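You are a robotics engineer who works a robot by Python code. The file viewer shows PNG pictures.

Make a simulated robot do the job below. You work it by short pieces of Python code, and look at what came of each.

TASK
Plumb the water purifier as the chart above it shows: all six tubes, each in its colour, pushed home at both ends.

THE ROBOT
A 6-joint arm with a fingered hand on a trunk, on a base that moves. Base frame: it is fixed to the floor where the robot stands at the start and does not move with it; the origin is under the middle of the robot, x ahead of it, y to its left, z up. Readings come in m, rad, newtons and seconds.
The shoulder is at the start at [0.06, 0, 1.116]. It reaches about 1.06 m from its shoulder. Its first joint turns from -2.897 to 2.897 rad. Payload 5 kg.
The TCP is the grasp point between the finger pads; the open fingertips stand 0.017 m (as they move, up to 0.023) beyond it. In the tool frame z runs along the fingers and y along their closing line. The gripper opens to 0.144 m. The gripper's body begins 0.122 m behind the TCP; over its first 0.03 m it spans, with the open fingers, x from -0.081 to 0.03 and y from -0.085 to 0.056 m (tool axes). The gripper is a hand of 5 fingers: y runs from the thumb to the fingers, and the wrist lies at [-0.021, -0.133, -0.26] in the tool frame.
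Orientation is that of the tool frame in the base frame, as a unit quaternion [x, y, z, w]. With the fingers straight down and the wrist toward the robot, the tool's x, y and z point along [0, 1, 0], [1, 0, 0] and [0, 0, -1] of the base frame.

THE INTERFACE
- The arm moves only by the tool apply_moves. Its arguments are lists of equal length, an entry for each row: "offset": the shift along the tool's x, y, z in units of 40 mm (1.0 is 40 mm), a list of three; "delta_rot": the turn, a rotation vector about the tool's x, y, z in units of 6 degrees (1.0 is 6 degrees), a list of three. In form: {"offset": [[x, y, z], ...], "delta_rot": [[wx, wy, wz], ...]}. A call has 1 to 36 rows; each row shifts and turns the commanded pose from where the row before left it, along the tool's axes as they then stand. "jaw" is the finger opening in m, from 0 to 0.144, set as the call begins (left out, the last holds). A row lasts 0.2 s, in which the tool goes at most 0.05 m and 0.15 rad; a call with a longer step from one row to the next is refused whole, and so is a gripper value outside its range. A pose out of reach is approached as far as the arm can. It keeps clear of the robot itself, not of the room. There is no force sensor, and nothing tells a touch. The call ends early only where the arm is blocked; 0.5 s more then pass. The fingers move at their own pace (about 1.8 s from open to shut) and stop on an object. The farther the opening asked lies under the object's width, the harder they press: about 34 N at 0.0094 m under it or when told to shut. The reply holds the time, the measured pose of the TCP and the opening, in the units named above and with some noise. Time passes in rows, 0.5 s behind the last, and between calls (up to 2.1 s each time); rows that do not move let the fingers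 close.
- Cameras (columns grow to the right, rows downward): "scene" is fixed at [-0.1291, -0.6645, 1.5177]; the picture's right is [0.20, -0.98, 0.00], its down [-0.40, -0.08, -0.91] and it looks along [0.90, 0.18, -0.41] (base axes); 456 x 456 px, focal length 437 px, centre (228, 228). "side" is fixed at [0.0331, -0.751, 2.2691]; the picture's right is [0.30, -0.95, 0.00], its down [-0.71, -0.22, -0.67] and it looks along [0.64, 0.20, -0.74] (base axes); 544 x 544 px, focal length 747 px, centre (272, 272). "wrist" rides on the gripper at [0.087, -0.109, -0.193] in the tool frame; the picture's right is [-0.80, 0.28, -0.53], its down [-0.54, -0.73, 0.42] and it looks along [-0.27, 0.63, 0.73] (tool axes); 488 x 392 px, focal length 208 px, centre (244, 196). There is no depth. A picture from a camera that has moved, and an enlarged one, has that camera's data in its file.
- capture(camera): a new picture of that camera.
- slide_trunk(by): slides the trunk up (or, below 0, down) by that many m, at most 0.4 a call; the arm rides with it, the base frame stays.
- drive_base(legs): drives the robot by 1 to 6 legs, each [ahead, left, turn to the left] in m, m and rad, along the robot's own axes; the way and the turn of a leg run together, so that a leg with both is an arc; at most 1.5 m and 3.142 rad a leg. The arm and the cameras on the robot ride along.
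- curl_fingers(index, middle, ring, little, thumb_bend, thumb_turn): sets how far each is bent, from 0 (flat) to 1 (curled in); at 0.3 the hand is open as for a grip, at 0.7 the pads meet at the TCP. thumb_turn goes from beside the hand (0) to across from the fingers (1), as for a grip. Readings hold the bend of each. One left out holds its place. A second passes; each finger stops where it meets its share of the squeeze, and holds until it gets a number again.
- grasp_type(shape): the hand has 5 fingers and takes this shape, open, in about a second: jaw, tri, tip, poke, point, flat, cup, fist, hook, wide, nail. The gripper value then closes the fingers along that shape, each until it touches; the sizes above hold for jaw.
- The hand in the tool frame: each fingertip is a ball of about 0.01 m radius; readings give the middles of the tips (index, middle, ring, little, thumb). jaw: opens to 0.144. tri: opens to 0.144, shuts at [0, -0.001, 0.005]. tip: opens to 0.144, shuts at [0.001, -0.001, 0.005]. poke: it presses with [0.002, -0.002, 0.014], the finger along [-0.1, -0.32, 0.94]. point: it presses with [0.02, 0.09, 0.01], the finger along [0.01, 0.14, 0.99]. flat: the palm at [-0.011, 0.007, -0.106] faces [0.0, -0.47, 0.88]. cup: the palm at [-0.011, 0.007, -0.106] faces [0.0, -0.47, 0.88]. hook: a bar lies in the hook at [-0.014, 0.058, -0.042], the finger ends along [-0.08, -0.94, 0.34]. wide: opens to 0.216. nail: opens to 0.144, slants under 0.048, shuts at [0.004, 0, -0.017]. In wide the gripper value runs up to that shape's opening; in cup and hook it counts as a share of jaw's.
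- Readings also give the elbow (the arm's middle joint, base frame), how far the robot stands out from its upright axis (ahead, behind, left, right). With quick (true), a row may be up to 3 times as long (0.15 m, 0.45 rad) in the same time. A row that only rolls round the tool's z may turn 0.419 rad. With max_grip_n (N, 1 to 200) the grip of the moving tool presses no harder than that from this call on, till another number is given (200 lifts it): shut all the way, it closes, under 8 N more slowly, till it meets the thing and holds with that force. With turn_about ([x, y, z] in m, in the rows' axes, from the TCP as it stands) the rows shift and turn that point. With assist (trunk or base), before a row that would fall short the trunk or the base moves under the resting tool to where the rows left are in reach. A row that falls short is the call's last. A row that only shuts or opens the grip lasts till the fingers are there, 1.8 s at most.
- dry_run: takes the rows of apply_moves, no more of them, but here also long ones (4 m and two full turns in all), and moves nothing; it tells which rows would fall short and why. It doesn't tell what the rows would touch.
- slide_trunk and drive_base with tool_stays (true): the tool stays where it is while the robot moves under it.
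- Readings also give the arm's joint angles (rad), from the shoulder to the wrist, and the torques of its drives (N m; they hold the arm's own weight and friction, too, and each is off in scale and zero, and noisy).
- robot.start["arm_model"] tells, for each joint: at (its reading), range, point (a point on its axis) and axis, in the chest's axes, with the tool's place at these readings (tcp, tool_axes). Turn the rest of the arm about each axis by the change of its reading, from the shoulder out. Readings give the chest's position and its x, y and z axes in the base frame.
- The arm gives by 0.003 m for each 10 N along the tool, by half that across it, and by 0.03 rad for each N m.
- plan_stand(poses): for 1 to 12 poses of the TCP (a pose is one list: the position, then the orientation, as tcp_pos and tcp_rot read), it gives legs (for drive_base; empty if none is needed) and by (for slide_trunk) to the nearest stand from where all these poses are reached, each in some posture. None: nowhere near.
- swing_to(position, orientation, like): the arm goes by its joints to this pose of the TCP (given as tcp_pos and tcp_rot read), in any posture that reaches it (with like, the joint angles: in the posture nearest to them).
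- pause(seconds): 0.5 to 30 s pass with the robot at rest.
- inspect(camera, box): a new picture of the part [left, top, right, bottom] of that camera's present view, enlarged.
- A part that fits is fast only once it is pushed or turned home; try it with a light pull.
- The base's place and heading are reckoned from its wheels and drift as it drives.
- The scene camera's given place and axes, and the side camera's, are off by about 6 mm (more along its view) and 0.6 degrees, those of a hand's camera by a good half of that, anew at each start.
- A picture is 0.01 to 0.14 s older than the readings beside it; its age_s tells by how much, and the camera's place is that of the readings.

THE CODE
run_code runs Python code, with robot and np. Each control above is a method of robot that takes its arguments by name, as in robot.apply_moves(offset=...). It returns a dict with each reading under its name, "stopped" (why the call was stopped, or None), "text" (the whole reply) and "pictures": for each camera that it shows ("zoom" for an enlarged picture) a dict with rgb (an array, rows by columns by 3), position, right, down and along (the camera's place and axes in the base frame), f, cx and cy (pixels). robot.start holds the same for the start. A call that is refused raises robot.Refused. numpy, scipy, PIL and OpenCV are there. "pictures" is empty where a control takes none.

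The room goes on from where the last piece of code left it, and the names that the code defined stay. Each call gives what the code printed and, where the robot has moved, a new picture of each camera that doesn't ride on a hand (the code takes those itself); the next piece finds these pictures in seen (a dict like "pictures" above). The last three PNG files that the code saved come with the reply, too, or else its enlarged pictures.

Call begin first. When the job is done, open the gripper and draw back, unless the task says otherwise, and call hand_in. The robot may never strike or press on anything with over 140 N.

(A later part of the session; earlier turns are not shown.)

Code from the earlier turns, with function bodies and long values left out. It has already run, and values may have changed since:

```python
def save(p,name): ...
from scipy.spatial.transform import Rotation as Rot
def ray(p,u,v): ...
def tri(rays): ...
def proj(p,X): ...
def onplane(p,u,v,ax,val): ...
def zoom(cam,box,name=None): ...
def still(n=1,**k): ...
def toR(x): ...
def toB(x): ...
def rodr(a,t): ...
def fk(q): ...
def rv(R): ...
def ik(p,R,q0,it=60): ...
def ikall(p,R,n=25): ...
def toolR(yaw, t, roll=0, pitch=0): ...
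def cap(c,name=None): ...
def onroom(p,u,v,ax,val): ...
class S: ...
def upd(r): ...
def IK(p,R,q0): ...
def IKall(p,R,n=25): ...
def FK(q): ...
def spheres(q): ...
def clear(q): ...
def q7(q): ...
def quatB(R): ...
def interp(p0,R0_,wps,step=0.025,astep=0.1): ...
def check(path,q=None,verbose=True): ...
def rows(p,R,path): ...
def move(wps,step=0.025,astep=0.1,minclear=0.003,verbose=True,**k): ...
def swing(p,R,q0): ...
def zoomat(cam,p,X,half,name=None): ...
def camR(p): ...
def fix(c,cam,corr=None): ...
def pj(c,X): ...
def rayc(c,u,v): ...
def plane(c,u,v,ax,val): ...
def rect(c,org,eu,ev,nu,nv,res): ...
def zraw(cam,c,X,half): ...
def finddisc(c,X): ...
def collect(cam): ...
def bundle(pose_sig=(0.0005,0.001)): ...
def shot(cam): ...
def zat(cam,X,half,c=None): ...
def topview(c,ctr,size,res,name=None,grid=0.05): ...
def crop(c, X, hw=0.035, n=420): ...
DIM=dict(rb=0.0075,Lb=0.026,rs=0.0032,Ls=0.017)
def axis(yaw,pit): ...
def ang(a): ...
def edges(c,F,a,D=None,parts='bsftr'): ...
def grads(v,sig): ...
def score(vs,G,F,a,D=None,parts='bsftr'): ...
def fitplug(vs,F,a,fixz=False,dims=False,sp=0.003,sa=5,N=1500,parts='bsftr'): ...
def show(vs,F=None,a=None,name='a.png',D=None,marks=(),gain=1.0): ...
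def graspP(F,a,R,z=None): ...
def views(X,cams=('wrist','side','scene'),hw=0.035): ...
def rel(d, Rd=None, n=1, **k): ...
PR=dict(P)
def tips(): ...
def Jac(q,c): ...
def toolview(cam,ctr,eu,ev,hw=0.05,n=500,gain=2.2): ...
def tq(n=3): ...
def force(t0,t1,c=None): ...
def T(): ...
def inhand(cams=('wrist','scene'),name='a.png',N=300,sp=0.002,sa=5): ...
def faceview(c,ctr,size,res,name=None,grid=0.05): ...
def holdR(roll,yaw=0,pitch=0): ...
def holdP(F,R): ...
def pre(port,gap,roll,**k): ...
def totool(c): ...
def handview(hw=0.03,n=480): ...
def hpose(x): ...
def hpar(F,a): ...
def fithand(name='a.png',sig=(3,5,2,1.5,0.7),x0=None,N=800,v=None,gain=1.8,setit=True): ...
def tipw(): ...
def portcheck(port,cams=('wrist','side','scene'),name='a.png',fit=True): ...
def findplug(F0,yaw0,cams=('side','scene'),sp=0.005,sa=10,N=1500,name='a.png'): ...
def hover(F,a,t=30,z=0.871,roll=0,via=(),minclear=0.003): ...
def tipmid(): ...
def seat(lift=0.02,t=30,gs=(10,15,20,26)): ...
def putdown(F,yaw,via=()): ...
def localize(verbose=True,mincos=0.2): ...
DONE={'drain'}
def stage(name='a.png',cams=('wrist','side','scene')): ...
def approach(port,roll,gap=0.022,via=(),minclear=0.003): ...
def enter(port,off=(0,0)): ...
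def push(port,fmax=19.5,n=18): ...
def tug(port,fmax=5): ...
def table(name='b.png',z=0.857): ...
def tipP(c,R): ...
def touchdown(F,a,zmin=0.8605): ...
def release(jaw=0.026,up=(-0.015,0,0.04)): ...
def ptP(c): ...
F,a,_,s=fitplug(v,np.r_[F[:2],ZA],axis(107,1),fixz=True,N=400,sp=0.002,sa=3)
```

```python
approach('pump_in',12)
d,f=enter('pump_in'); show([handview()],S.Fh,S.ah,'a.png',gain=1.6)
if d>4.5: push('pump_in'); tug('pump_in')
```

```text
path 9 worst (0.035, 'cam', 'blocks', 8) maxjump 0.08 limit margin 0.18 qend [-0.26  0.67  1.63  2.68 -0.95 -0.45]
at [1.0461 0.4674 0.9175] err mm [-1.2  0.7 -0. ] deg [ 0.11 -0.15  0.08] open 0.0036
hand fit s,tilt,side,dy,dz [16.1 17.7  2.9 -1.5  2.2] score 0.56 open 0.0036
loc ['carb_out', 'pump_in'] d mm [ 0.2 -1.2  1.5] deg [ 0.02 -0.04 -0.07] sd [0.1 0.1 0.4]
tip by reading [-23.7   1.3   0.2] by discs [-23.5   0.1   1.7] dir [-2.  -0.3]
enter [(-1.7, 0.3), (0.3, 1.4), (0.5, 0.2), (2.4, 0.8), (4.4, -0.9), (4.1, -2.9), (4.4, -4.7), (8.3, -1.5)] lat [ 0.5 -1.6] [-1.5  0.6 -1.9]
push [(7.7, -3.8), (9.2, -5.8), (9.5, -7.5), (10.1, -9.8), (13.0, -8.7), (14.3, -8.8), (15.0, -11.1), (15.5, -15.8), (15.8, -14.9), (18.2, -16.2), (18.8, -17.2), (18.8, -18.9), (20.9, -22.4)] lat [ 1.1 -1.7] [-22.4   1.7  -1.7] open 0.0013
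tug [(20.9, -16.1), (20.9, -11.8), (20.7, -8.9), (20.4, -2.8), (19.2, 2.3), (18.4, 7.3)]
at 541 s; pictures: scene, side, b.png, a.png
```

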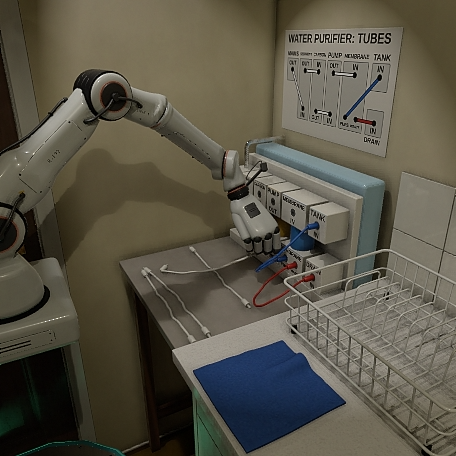

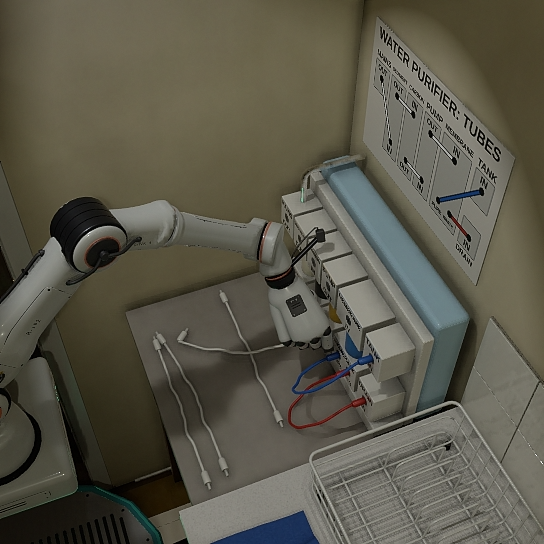

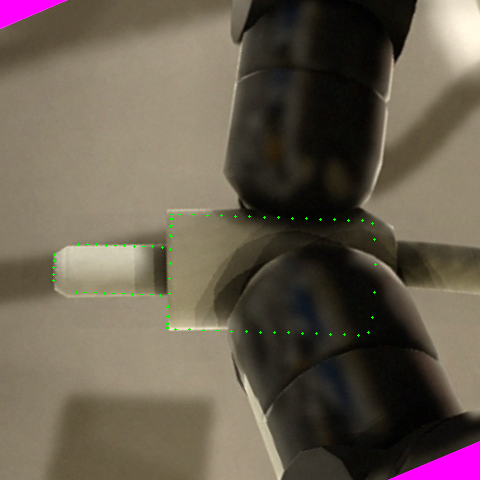

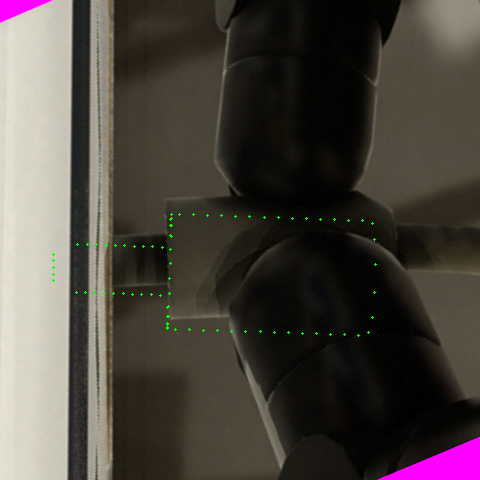

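```python
release(); move([([1.0,0.52,1.03],toolR(10,35,10))],step=0.02); DONE.add('pump_in')
portcheck('pump_in')
move([([1.0,0.44,1.15],toolR(5,45,10))],step=0.02); table()
```

```text
path 6 worst (0.035, 'idx1', 'blocks', 0) maxjump 0.09 limit margin 0.17 qend [-0.41  0.32  1.99  2.31 -0.84 -0.07]
at [1.0012 0.5193 1.0313] err mm [ 1.2 -0.7  1.3] deg [-0.    0.12  0.22] open 0.0266
pump_in face rel port mm [-0.4  0.2 -0.3] [ 1.8 -0.7] score 0.73
path 8 worst (0.091, 'idx1', 'blocks', 0) maxjump 0.04 limit margin 0.50 qend [-0.3   0.06  2.07  2.29 -0.87 -0.06]
at [0.9997 0.4389 1.1514] err mm [-0.3 -1.1  1.4] deg [ 0.2   0.33 -0.01] open 0.0266
at 549 s; pictures: scene, side, a.png, b.png
```

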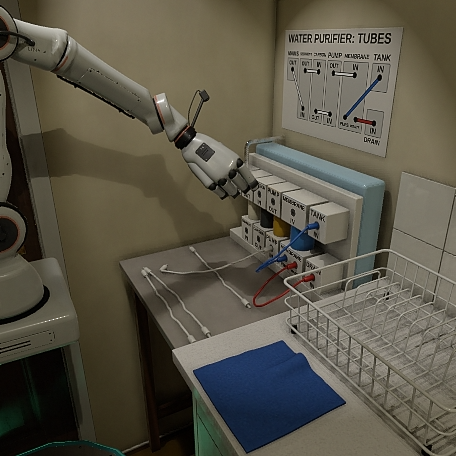

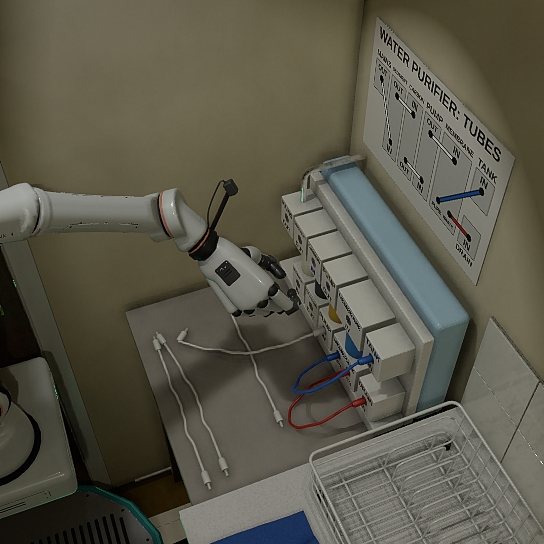

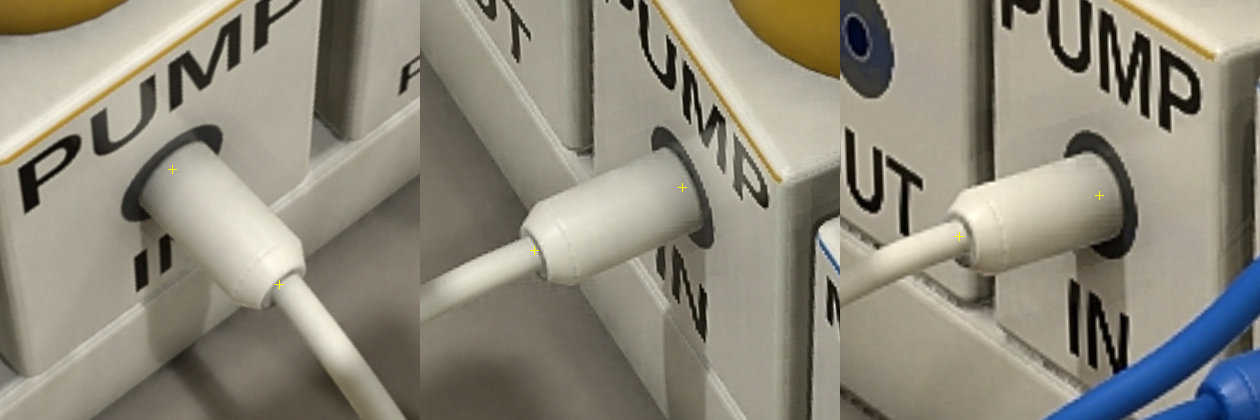

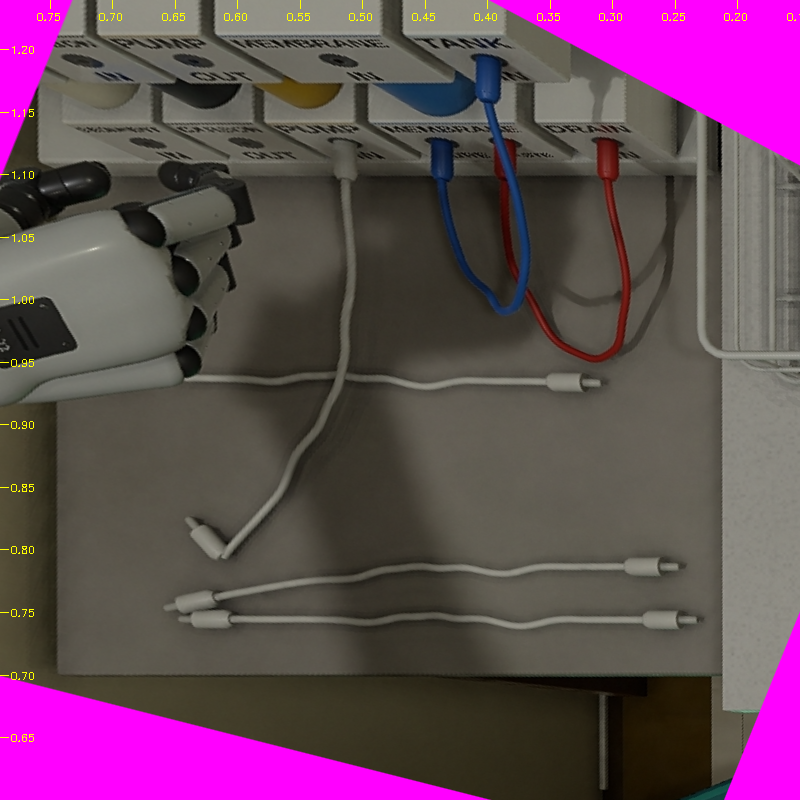

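```python
SG=0.015
F,a=findplug([0.816,0.631],42,sp=0.004,sa=8,name='b.png')
F,a=hover(F,a,t=27,via=[([0.95,0.53,1.0],toolR(20,40)),([0.88,0.60,0.93],toolR(38,32))])
```

```text
plug [0.8144 0.6285 0.8589] [44.2 -1. ] score 0.76
path 22 worst (0.037, 'cam', 'wall', 21) maxjump 0.05 limit margin 0.10 qend [-0.77  0.38  2.47  1.53 -0.77  0.5 ]
at [0.8089 0.6225 0.8828] err mm [ 1.5  1.8 -1.6] deg [-0.3  -0.15 -0.1 ] open 0.0294
path 3 worst (0.016, 'idx1', 'table', 2) maxjump 0.05 limit margin 0.11 qend [-0.77  0.49  2.44  1.44 -0.8   0.63]
at [0.8073 0.6192 0.8534] err mm [-0.1 -1.5 -1. ] deg [ 0.04 -0.31 -0.08] open 0.0294
wrist sees [0.8147 0.627  0.8578] [42.6  1. ] score 0.80 diff [ 0.3 -1.5 -1.1]
at 555 s; pictures: scene, side, b.png, a.png
```

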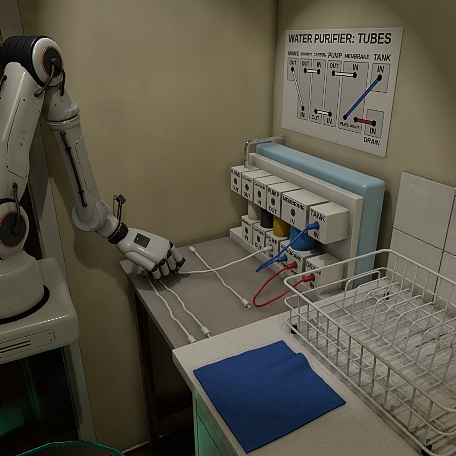

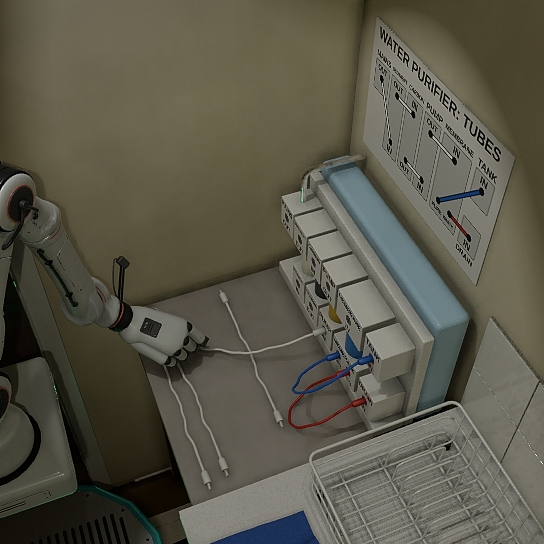

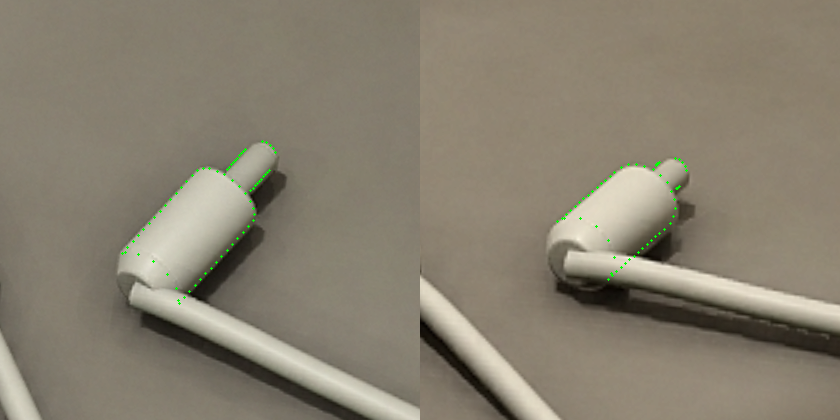

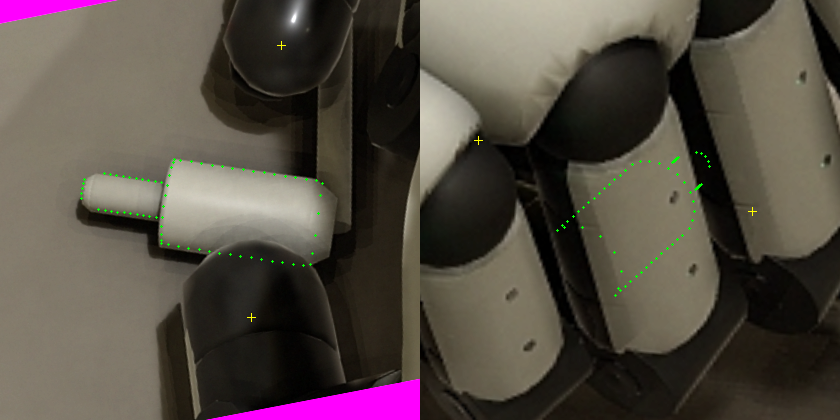

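```python
SG=0.014; touchdown(F,a); x=seat(t=27,gs=(12,20,28,30))
```

```text
down 7 [0.8053 0.618  0.8617] [2.4 2.2 3.5] xy err [0.9 0.5]
openings [0.0101, 0.009, 0.0083, 0.0077, 0.0077, 0.0073]
hand fit s,tilt,side,dy,dz [13.5 19.9  0.2 -1.3  0. ] score 0.36 open 0.0073
at 571 s; pictures: scene, side, a.png
```

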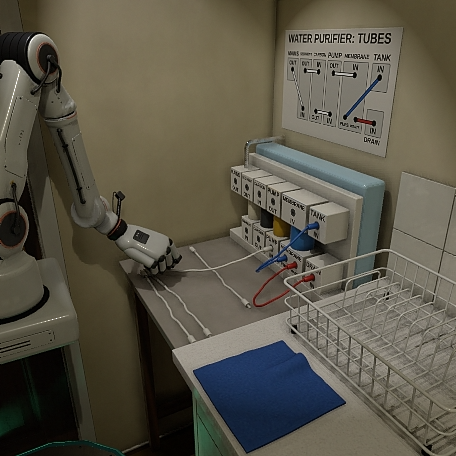

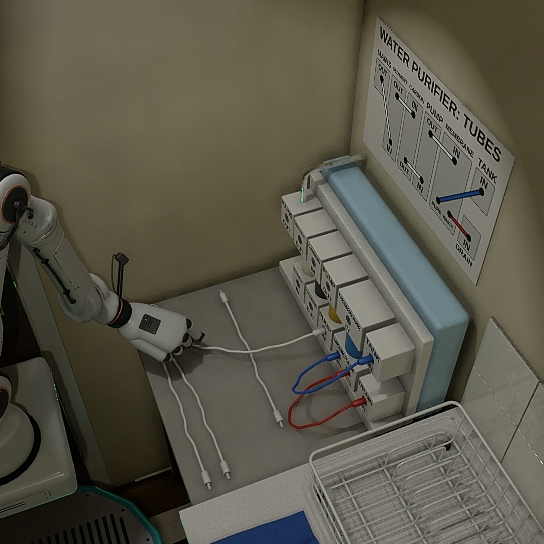

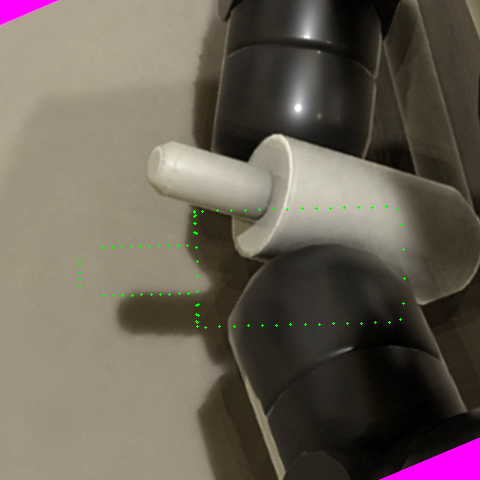

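```python
upd(still(1,jaw=0.0,max_grip_n=5)); rel([0,0,-0.016],n=3); upd(still(1,jaw=0.034)); upd(still(4))
show([handview(hw=0.04)],None,None,'a.png',gain=1.6)
rel([0,0,0.05],n=5); move([([0.93,0.54,1.0],toolR(20,40))],step=0.02); table()
```

```text
path 9 worst (0.044, 'cam', 'wall', 0) maxjump 0.03 limit margin 0.11 qend [-0.56  0.26  2.29  1.84 -0.89  0.41]
at [0.9272 0.5376 0.9998] err mm [-2.8 -2.4 -0.2] deg [0.01 0.15 0.18] open 0.0345
at 578 s; pictures: scene, side, a.png, b.png
```

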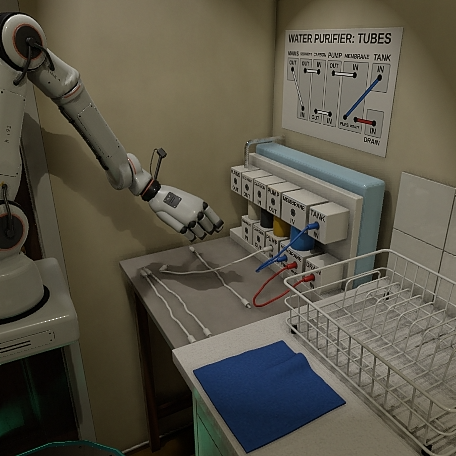

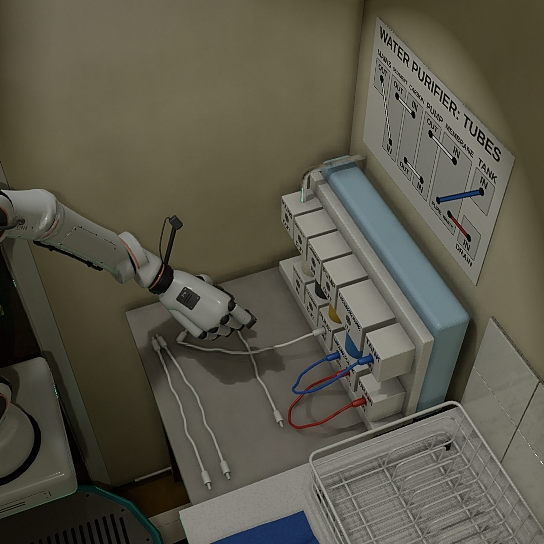

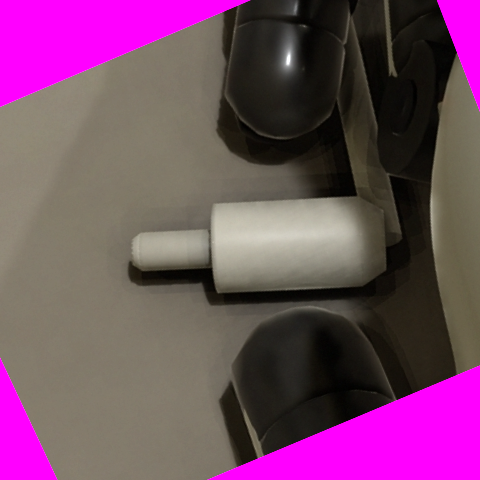

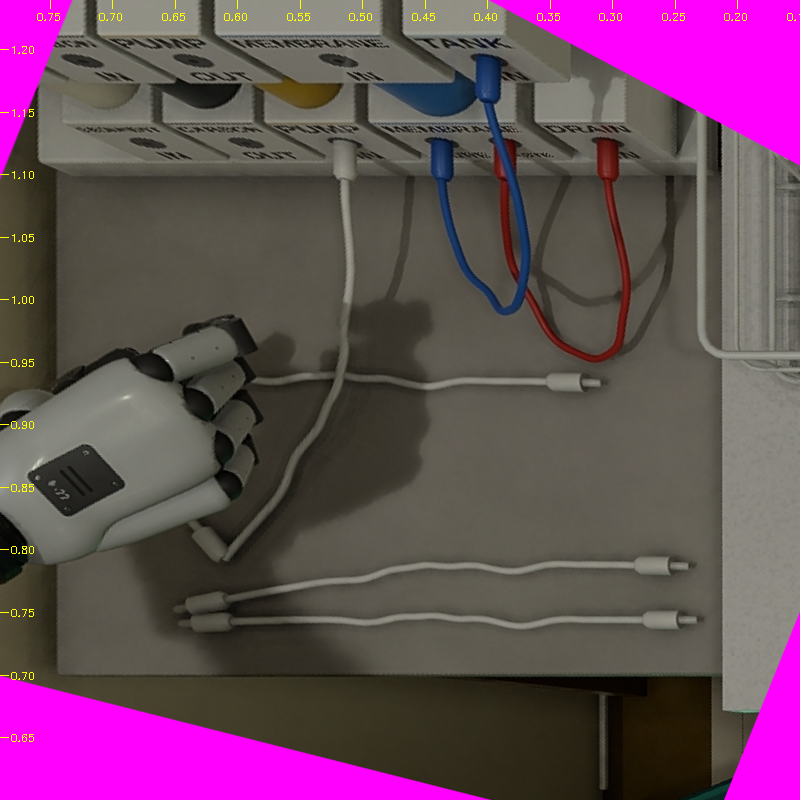

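```python
def relay(Xg,yaw,p_hi,p_lo,yaw2,via=(),look='a.png'):
    Xg=np.array(Xg); R=toolR(yaw,12)
    move(list(via)+[(tipP(Xg+[0,0,0.045],R),R)],step=0.02,astep=0.08,jaw=0.026)
    move([(tipP(Xg+[0,0,0.02],R),R)],step=0.012,verbose=False)
    vs=views(Xg,('wrist','scene'),hw=0.05); show(vs,None,None,look,gain=1.6,marks=tips()+[Xg])
    move([(tipP([Xg[0],Xg[1],max(0.864,Xg[2]+0.003)],R),R)],step=0.008,verbose=False)
    upd(still(1,jaw=0.0,max_grip_n=4)); upd(still(4)); rel([0.003,0,0.05],n=6)
    R2=toolR(yaw2,15); p_hi=np.array(p_hi);p_lo=np.array(p_lo)
    move([(tipP(np.r_[p_hi,0.915],R2),R2)],step=0.012,astep=0.06,verbose=False)
    move([(tipP(np.r_[p_hi*0.75+p_lo*0.25,0.885],R2),R2),(tipP(np.r_[p_lo,0.868],R2),R2)],step=0.008,verbose=False)
    upd(still(1,jaw=0.029)); upd(still(3)); rel([0,0,0.05],n=4)
relay([0.821,0.579,0.86],132,[0.875,0.66],[0.875,0.612],115,via=[([0.90,0.56,0.94],toolR(75,36))])
move([([0.93,0.55,0.97],toolR(80,36)),([0.98,0.50,1.08],toolR(20,45,10))],step=0.02,astep=0.08)
table()
```

```text
path 26 worst (0.05, 'idx1', 'table', 25) maxjump 0.21 limit margin 0.10 qend [-0.1   0.4   2.28 -1.44 -0.6   1.3 ]
at [0.8232 0.5816 0.8883] err mm [1.7 2.1 0.5] deg [-0.03 -0.02  0.06] open 0.0256
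path 23 worst (0.072, 'th1', 'table', 0) maxjump 0.28 limit margin 0.20 qend [-0.34  0.1   2.23  1.9  -0.6   0.08]
at [0.9819 0.5006 1.0817] err mm [1.9 0.6 1.7] deg [0.1  0.4  0.46] open 0.0285
at 604 s; pictures: scene, side, a.png, b.png
```

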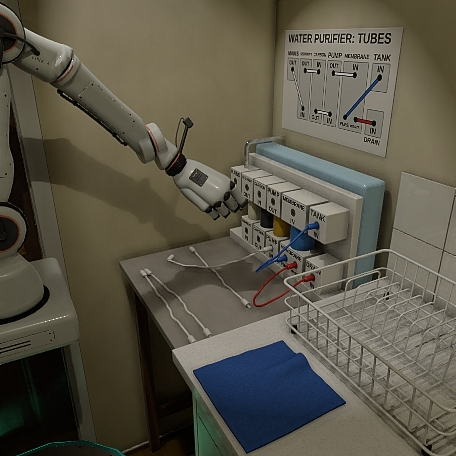

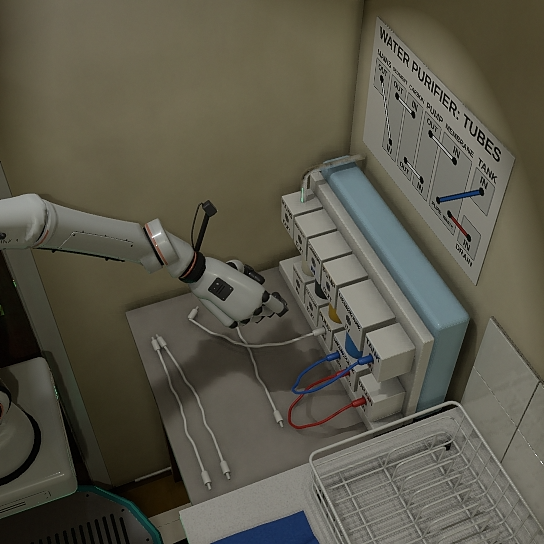

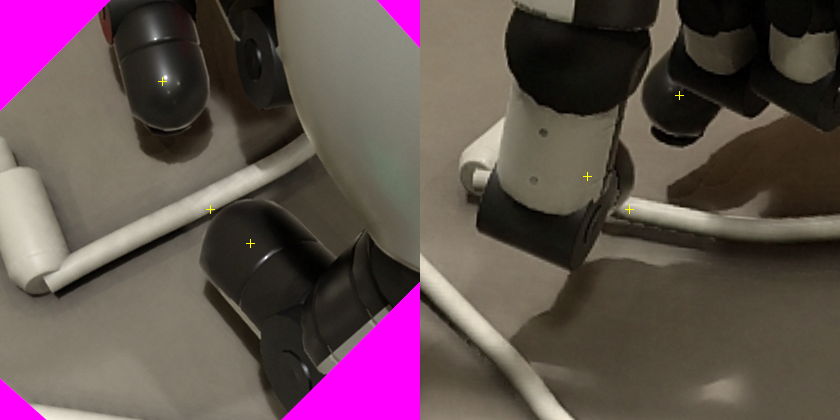

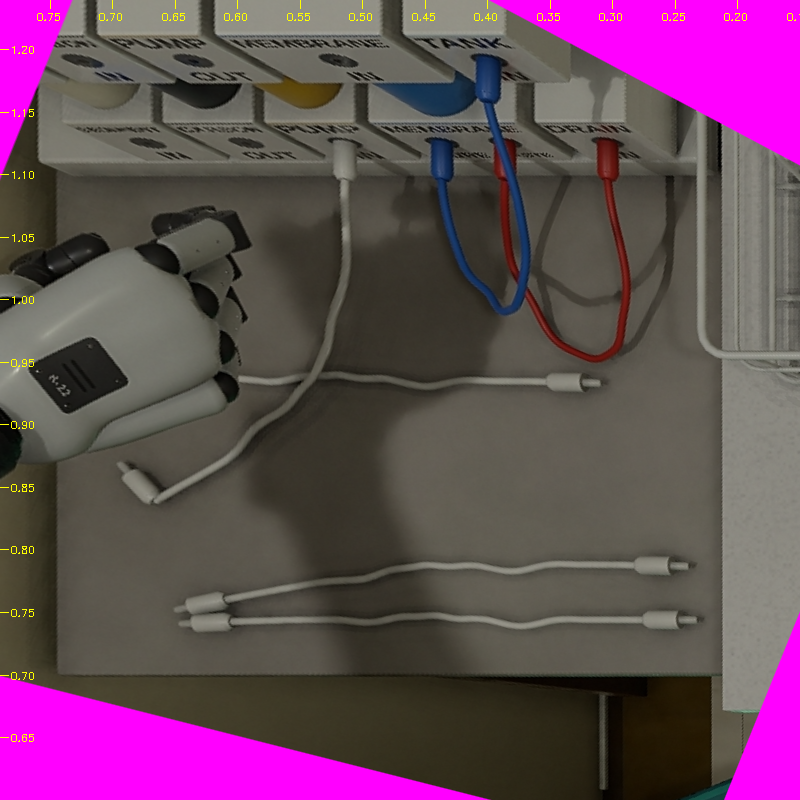

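```python
F,a=findplug([0.86,0.684],43,sp=0.004,sa=8,name='b.png')
J=F-0.029*axis(ang(a)[0],0); yh=69; ah=axis(yh,0); Fv=J+0.029*ah; SG=0.0155; R=toolR(yh,28)
move([([0.93,0.58,0.97],toolR(45,38)),(graspP(Fv,ah,R,0.90),R)],step=0.02,astep=0.08,jaw=0.037,minclear=0.012)
move([(graspP(Fv,ah,R,0.872),R)],step=0.012)
vs=views(F-0.008*a,('wrist','scene')); show(vs,F,a,'a.png',gain=1.6,marks=tips())
```

```text
plug [0.859  0.683  0.8587] [44.5  0.4] score 0.79
path 16 worst (0.027, 'cam', 'wall', 15) maxjump 0.11 limit margin 0.16 qend [-0.61  0.43  2.39  0.77 -0.59  0.61]
at [0.8466 0.68   0.8815] err mm [ 1.1  0.5 -2. ] deg [-0.52 -0.2   0.01] open 0.0361
path 3 worst (0.017, 'idx1', 'table', 2) maxjump 0.04 limit margin 0.19 qend [-0.61  0.52  2.37  0.72 -0.65  0.71]
at [0.8468 0.6781 0.8579] err mm [ 1.3 -1.4  2.4] deg [ 0.42 -0.04 -0.07] open 0.0361
at 608 s; pictures: scene, side, b.png, a.png
```

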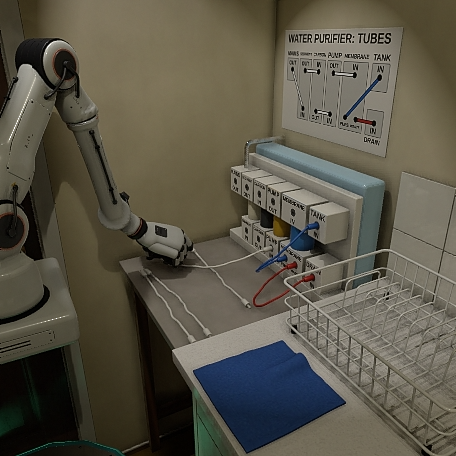

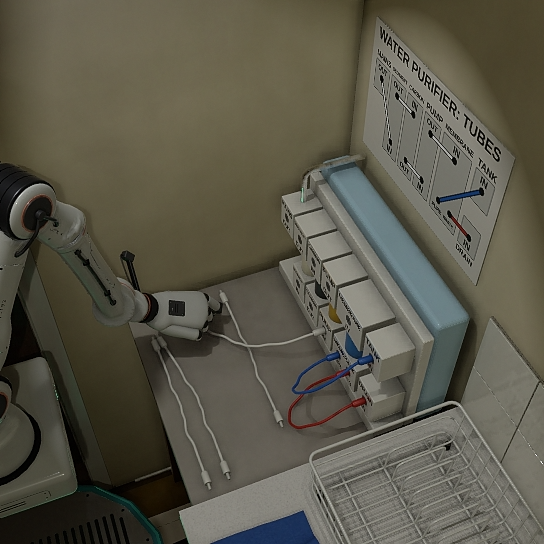

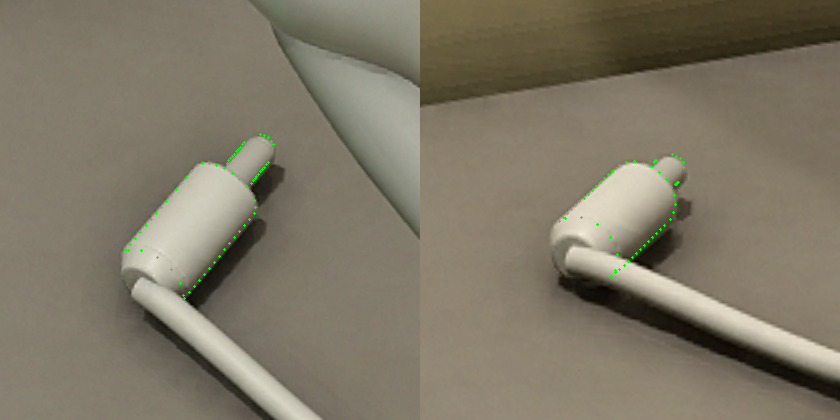

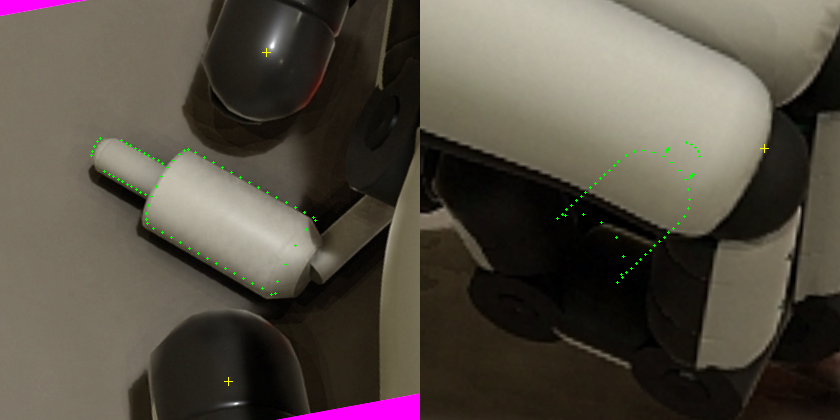

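```python
touchdown(Fv,ah); v1=handview(hw=0.035)
upd(still(1,jaw=0.018,max_grip_n=5)); upd(still(3)); v2=handview(hw=0.035)
upd(still(1,jaw=0.0,max_grip_n=5)); upd(still(4)); v3=handview(hw=0.035); print(S.r['opening'])
show([v1,v2,v3],None,None,'a.png',gain=1.6)
```

```text
down 2 [0.8431 0.6758 0.8624] [2.  1.8 3.1] xy err [0.  0.6]
0.0111
at 615 s; pictures: scene, side, a.png
```

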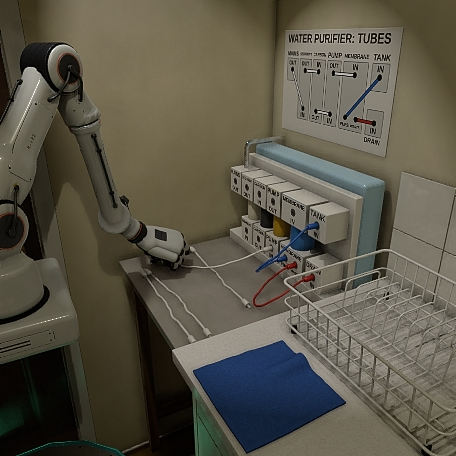

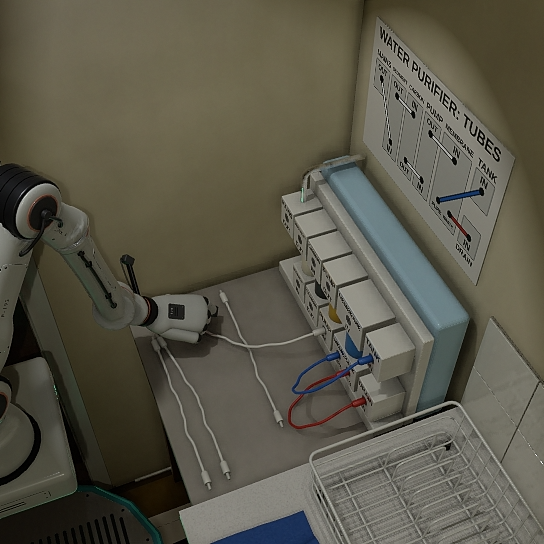

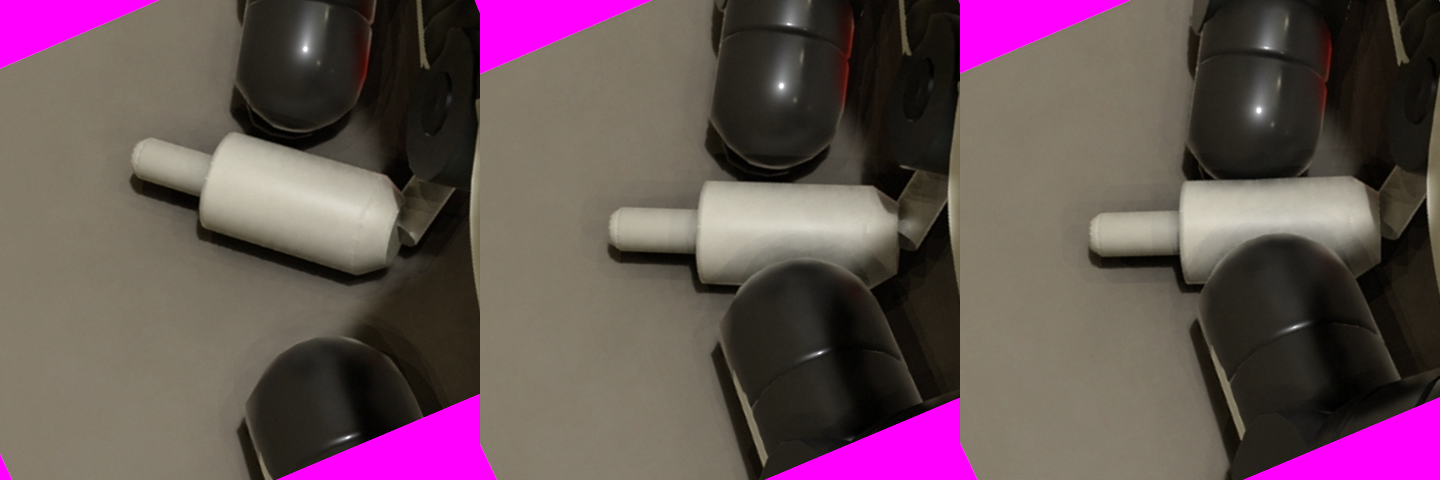

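```python
x=seat(t=28,gs=(12,20,28,30))
```

```text
openings [0.0111, 0.0101, 0.0095, 0.0091, 0.0082, 0.0069]
hand fit s,tilt,side,dy,dz [ 9.8 22.2 -0.3  2.3 -0.3] score 0.68 open 0.0069
at 624 s; pictures: scene, side, a.png
```

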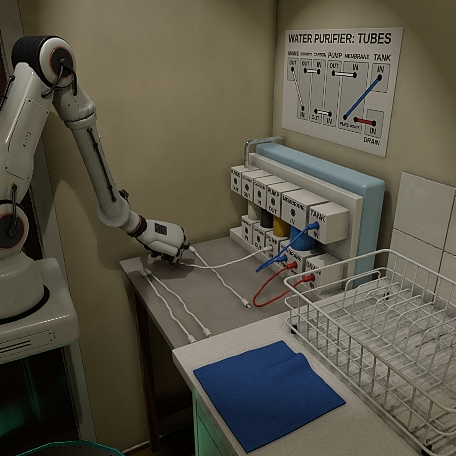

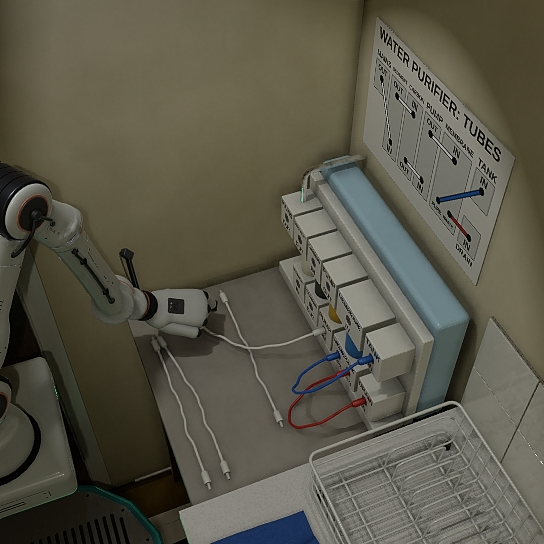

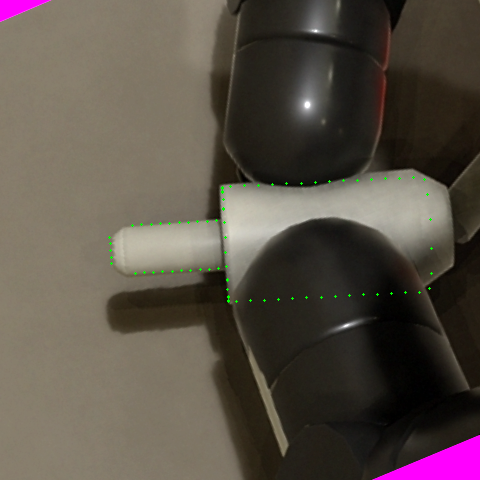

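```python
upd(still(1,jaw=0.0,max_grip_n=5)); rel([0,0,-0.017],n=3); print(tipmid())
upd(still(1,jaw=0.021)); upd(still(3)); v1=handview(hw=0.035)
rel(-0.0055*ah,n=2); t0=T()
for i in range(6):
    rel([0,0,-0.001]); f=force(t0,T()); print(tipmid(),np.round(f,1))
    if f[2]>3 or tipmid()[2]<0.8612: break
v2=handview(hw=0.035); show([v1,v2],None,None,'b.png',gain=1.6)
x=seat(t=28,gs=(12,20,28,30))
```

```text
[0.8424 0.6751 0.8642]
[0.8407 0.6706 0.8627] [ 0.6 -0.3 -0.7]
[0.8391 0.6699 0.8625] [-1.2 -1.1  1.7]
[0.8394 0.67   0.862 ] [-0.   0.1  0.6]
[0.8407 0.6705 0.8608] [1.  0.8 3.4]
openings [0.0091, 0.0086, 0.0081, 0.0068, 0.0068, 0.0067]
hand fit s,tilt,side,dy,dz [14.5 22.1 -2.8  2.4 -0.1] score 0.69 open 0.0067
at 641 s; pictures: scene, side, b.png, a.png
```

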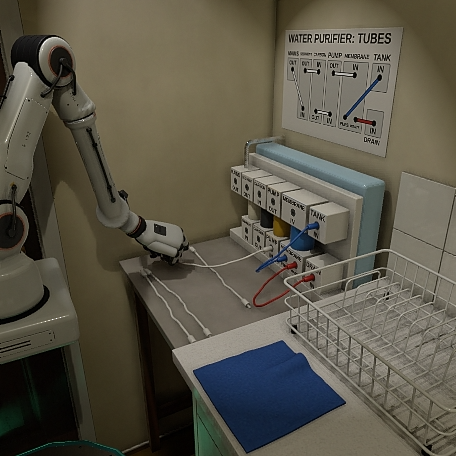

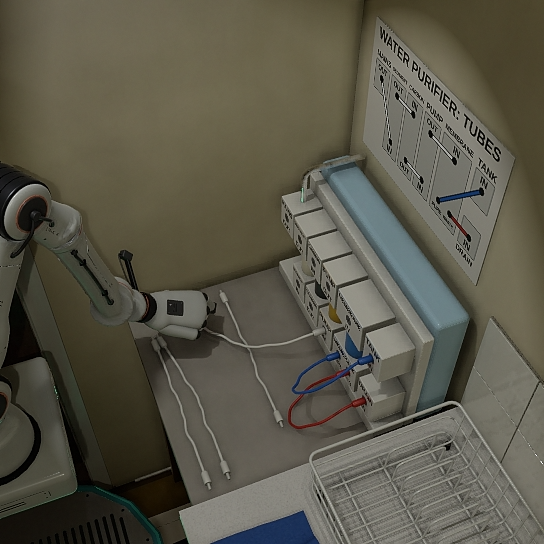

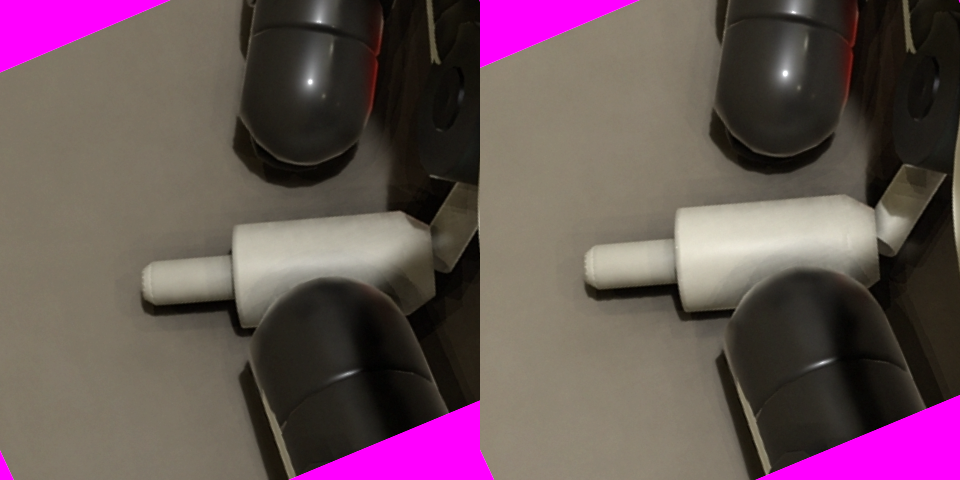

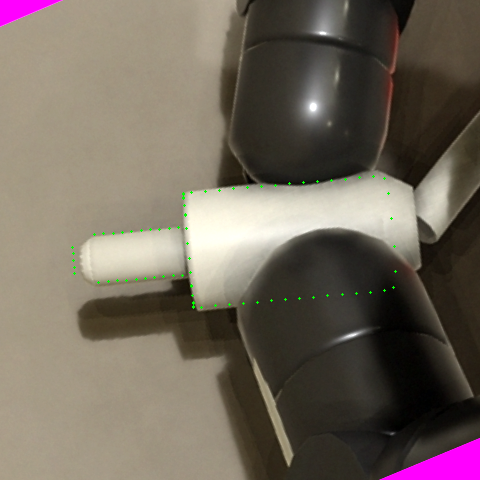

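```python
upd(still(10,jaw=0.0,max_grip_n=30)); upd(still(1,jaw=0.0,max_grip_n=25))
move([([0.88,0.63,0.915],toolR(55,34)),([0.96,0.56,0.955],toolR(20,36,5)),([1.03,0.51,0.975],toolR(-12,34,8))],step=0.012,astep=0.05,minclear=0.012)
stage()
approach('carb_out',14,minclear=0.01); zoom('scene',[170,190,330,350],'c.png');
```

```text
path 32 worst (0.032, 'idx1', 'table', 0) maxjump 0.08 limit margin 0.15 qend [-0.46  0.61  1.69  2.56 -1.19  0.23]
at [1.0313 0.5099 0.9752] err mm [ 1.3 -0.1  0.2] deg [0.02 0.12 0.06] open 0.0052
hand fit s,tilt,side,dy,dz [15.  21.  -0.8  3.3  0.5] score 0.67 open 0.0052
loc ['carb_in', 'pump_out', 'mem_in', 'carb_out'] d mm [-0.4  0.8  0.2] deg [ 0.01 -0.01  0.07] sd [0.1 0.1 0.1]
3-view [15.1 20.5 -0.3  2.9  0.1] score 0.63
path 8 worst (0.041, 'cam', 'blocks', 7) maxjump 0.07 limit margin 0.13 qend [-0.38  0.72  1.56  2.73 -1.01 -0.31]
at [1.051  0.5449 0.9153] err mm [ 1.3 -0.1 -0.9] deg [ 0.03 -0.21 -0.12] open 0.0051
hand fit s,tilt,side,dy,dz [12.8 20.5 -0.2  1.3  0.1] score 0.60 open 0.0051
loc ['carb_out'] d mm [ 1.2 -1.   0.4] deg [ 0.   -0.01 -0.02] sd [0.2 0.3 1. ]
tip by reading [-23.1   1.3  -0.4] by discs [-21.9   0.3   0. ] dir [-0.2  0.2]
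at 653 s; pictures: scene, side, a.png, b.png, c.png
```

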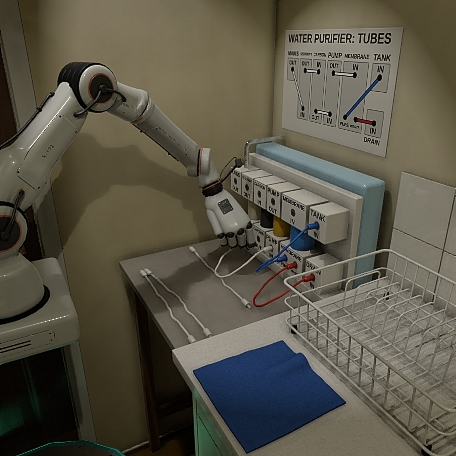

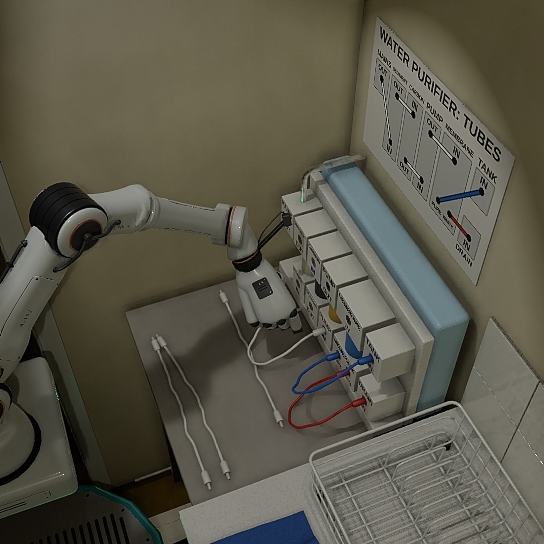

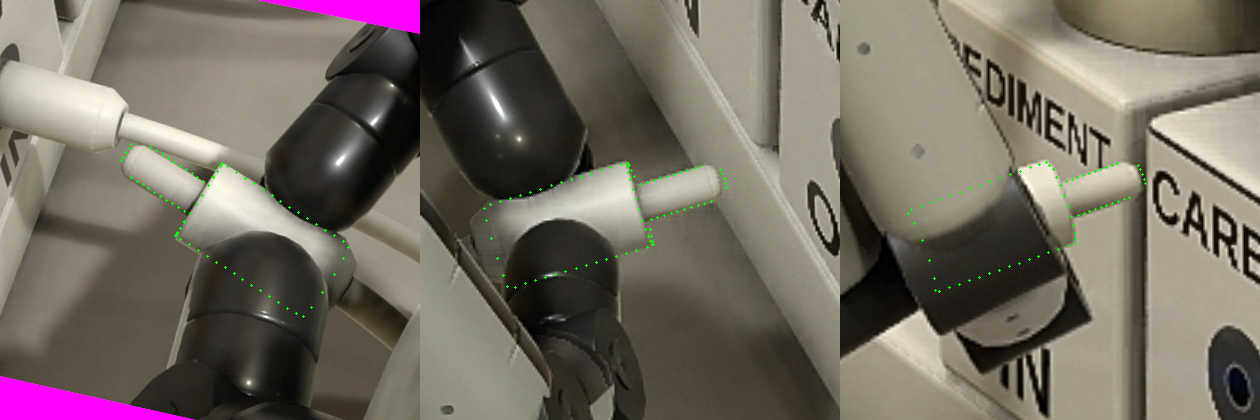

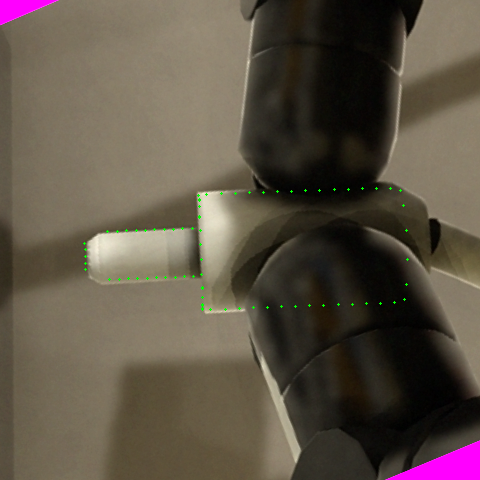

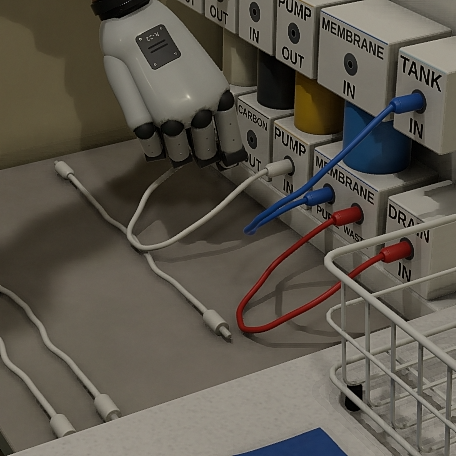

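```python
for i in range(3):
    r=robot.capture(camera='wrist'); c=totool(camR(r['pictures']['wrist'])); print(c['o'],np.round(c['C'][:,2],4),[k for k in r if k not in('pictures',)][:6])
    rel([0.0005*(-1)**i,0,0])
print(S.r['fingertips'][0],S.r['fingertips'][4])
```

```text
[ 0.0849 -0.1095 -0.1946] [-0.268   0.625   0.7332] ['stopped', 'text', 'taken']
[ 0.0848 -0.1095 -0.1946] [-0.2678  0.6252  0.7331] ['stopped', 'text', 'taken']
[ 0.0868 -0.1102 -0.194 ] [-0.2669  0.6265  0.7322] ['stopped', 'text', 'taken']
[0.0048, 0.0127, -0.0163] [0.0048, -0.0151, -0.018]
at 654 s; pictures: scene, side
```

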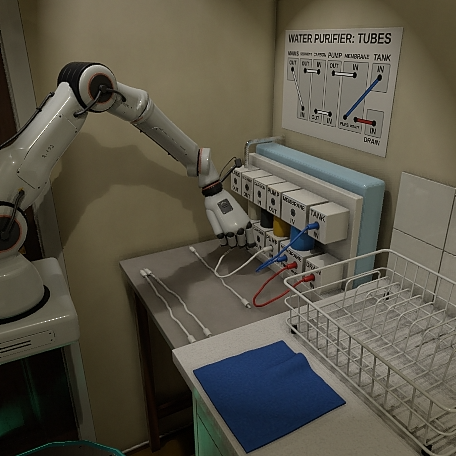

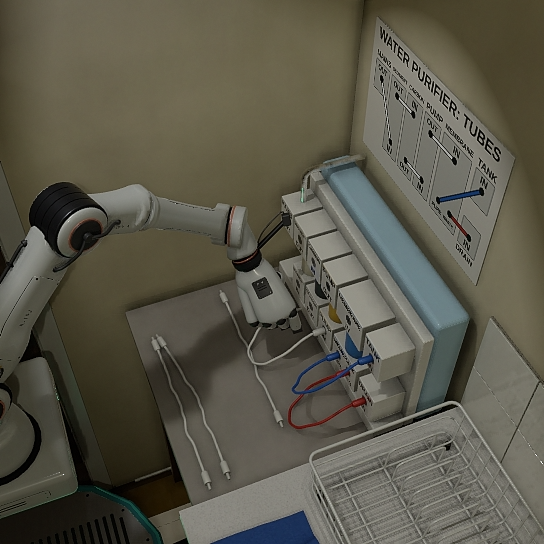

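```python
Os=[];Cs=[]
for i in range(10):
    rel([-0.003*(-1)**i,0,0]); c=camR(cap('wrist')); Os.append(S.R.T@(c['o']-S.p)); Cs.append(S.R.T@c['C'])
print(np.mean(Os,0),np.std(Os,0))
c0=fix(dict(o=0.5*np.mean(Os,0)+0.5*np.array([0.087,-0.109,-0.193]),C=Rot.from_matrix(np.array(Cs)).mean().as_matrix()),'wrist'); CO,CC=c0['o'],c0['C']
def totool(c):
    c=dict(c); c['o']=CO; c['C']=CC; return c
_loc=localize
def localize(verbose=True,mincos=0.2):
    c=shot('wrist'); pt,Rt,ap,n=_loc(verbose,mincos); c=ap(c)
    Rt=c['C']@CC.T; pt=c['o']-Rt@CO
    if n==0: pt=(pt+S.p)/2
    return pt,Rt,ap,n
fithand('b.png',sig=(3,1.5,2,2,0.5),gain=2.0); pt,Rt,ap,n=localize(mincos=0.1)
print('tip by reading',np.round((tipw()-PR['carb_out'])*1e3,1),'by discs',np.round((pt+Rt@(S.Fh+S.ah*DIM['Ls'])-PR['carb_out'])*1e3,1))
d,f=enter('carb_out'); show([handview()],S.Fh,S.ah,'a.png',gain=1.6)
if d>4.5: push('carb_out'); tug('carb_out')
```

```text
[ 0.086  -0.1097 -0.193 ] [0.0008 0.001  0.0009]
hand fit s,tilt,side,dy,dz [15.1 20.9 -0.9  1.7 -0. ] score 0.61 open 0.0051
loc ['carb_out'] d mm [ 1.5 -0.   0.3] deg [-0.  0.  0.] sd [0.2 0.3 1. ]
tip by reading [-21.6   0.    0.1] by discs [-22.2  -0.1  -0.3]
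enter [(-2.2, 0.4), (-1.5, 0.5), (-0.5, -0.3), (1.1, -1.1), (2.9, -1.3), (4.2, -2.5), (6.3, -4.1)] lat [ 0.1 -0.1] [-4.1  2.1 -2.1]
push [(6.6, -3.6), (8.8, -4.8), (9.3, -6.9), (9.5, -9.5), (10.1, -10.7), (11.2, -12.3), (11.7, -15.4), (14.9, -10.8), (16.5, -12.0), (16.5, -14.6), (16.6, -17.7), (18.4, -15.9), (19.5, -16.5), (19.6, -19.8)] lat [ 0.2 -0.9] [-19.8   0.6  -4. ] open 0.0031
tug [(19.6, -14.5), (19.5, -11.0), (19.3, -5.1), (19.1, -1.0), (18.9, 4.1), (18.4, 8.5)]
at 677 s; pictures: scene, side, b.png, a.png
```

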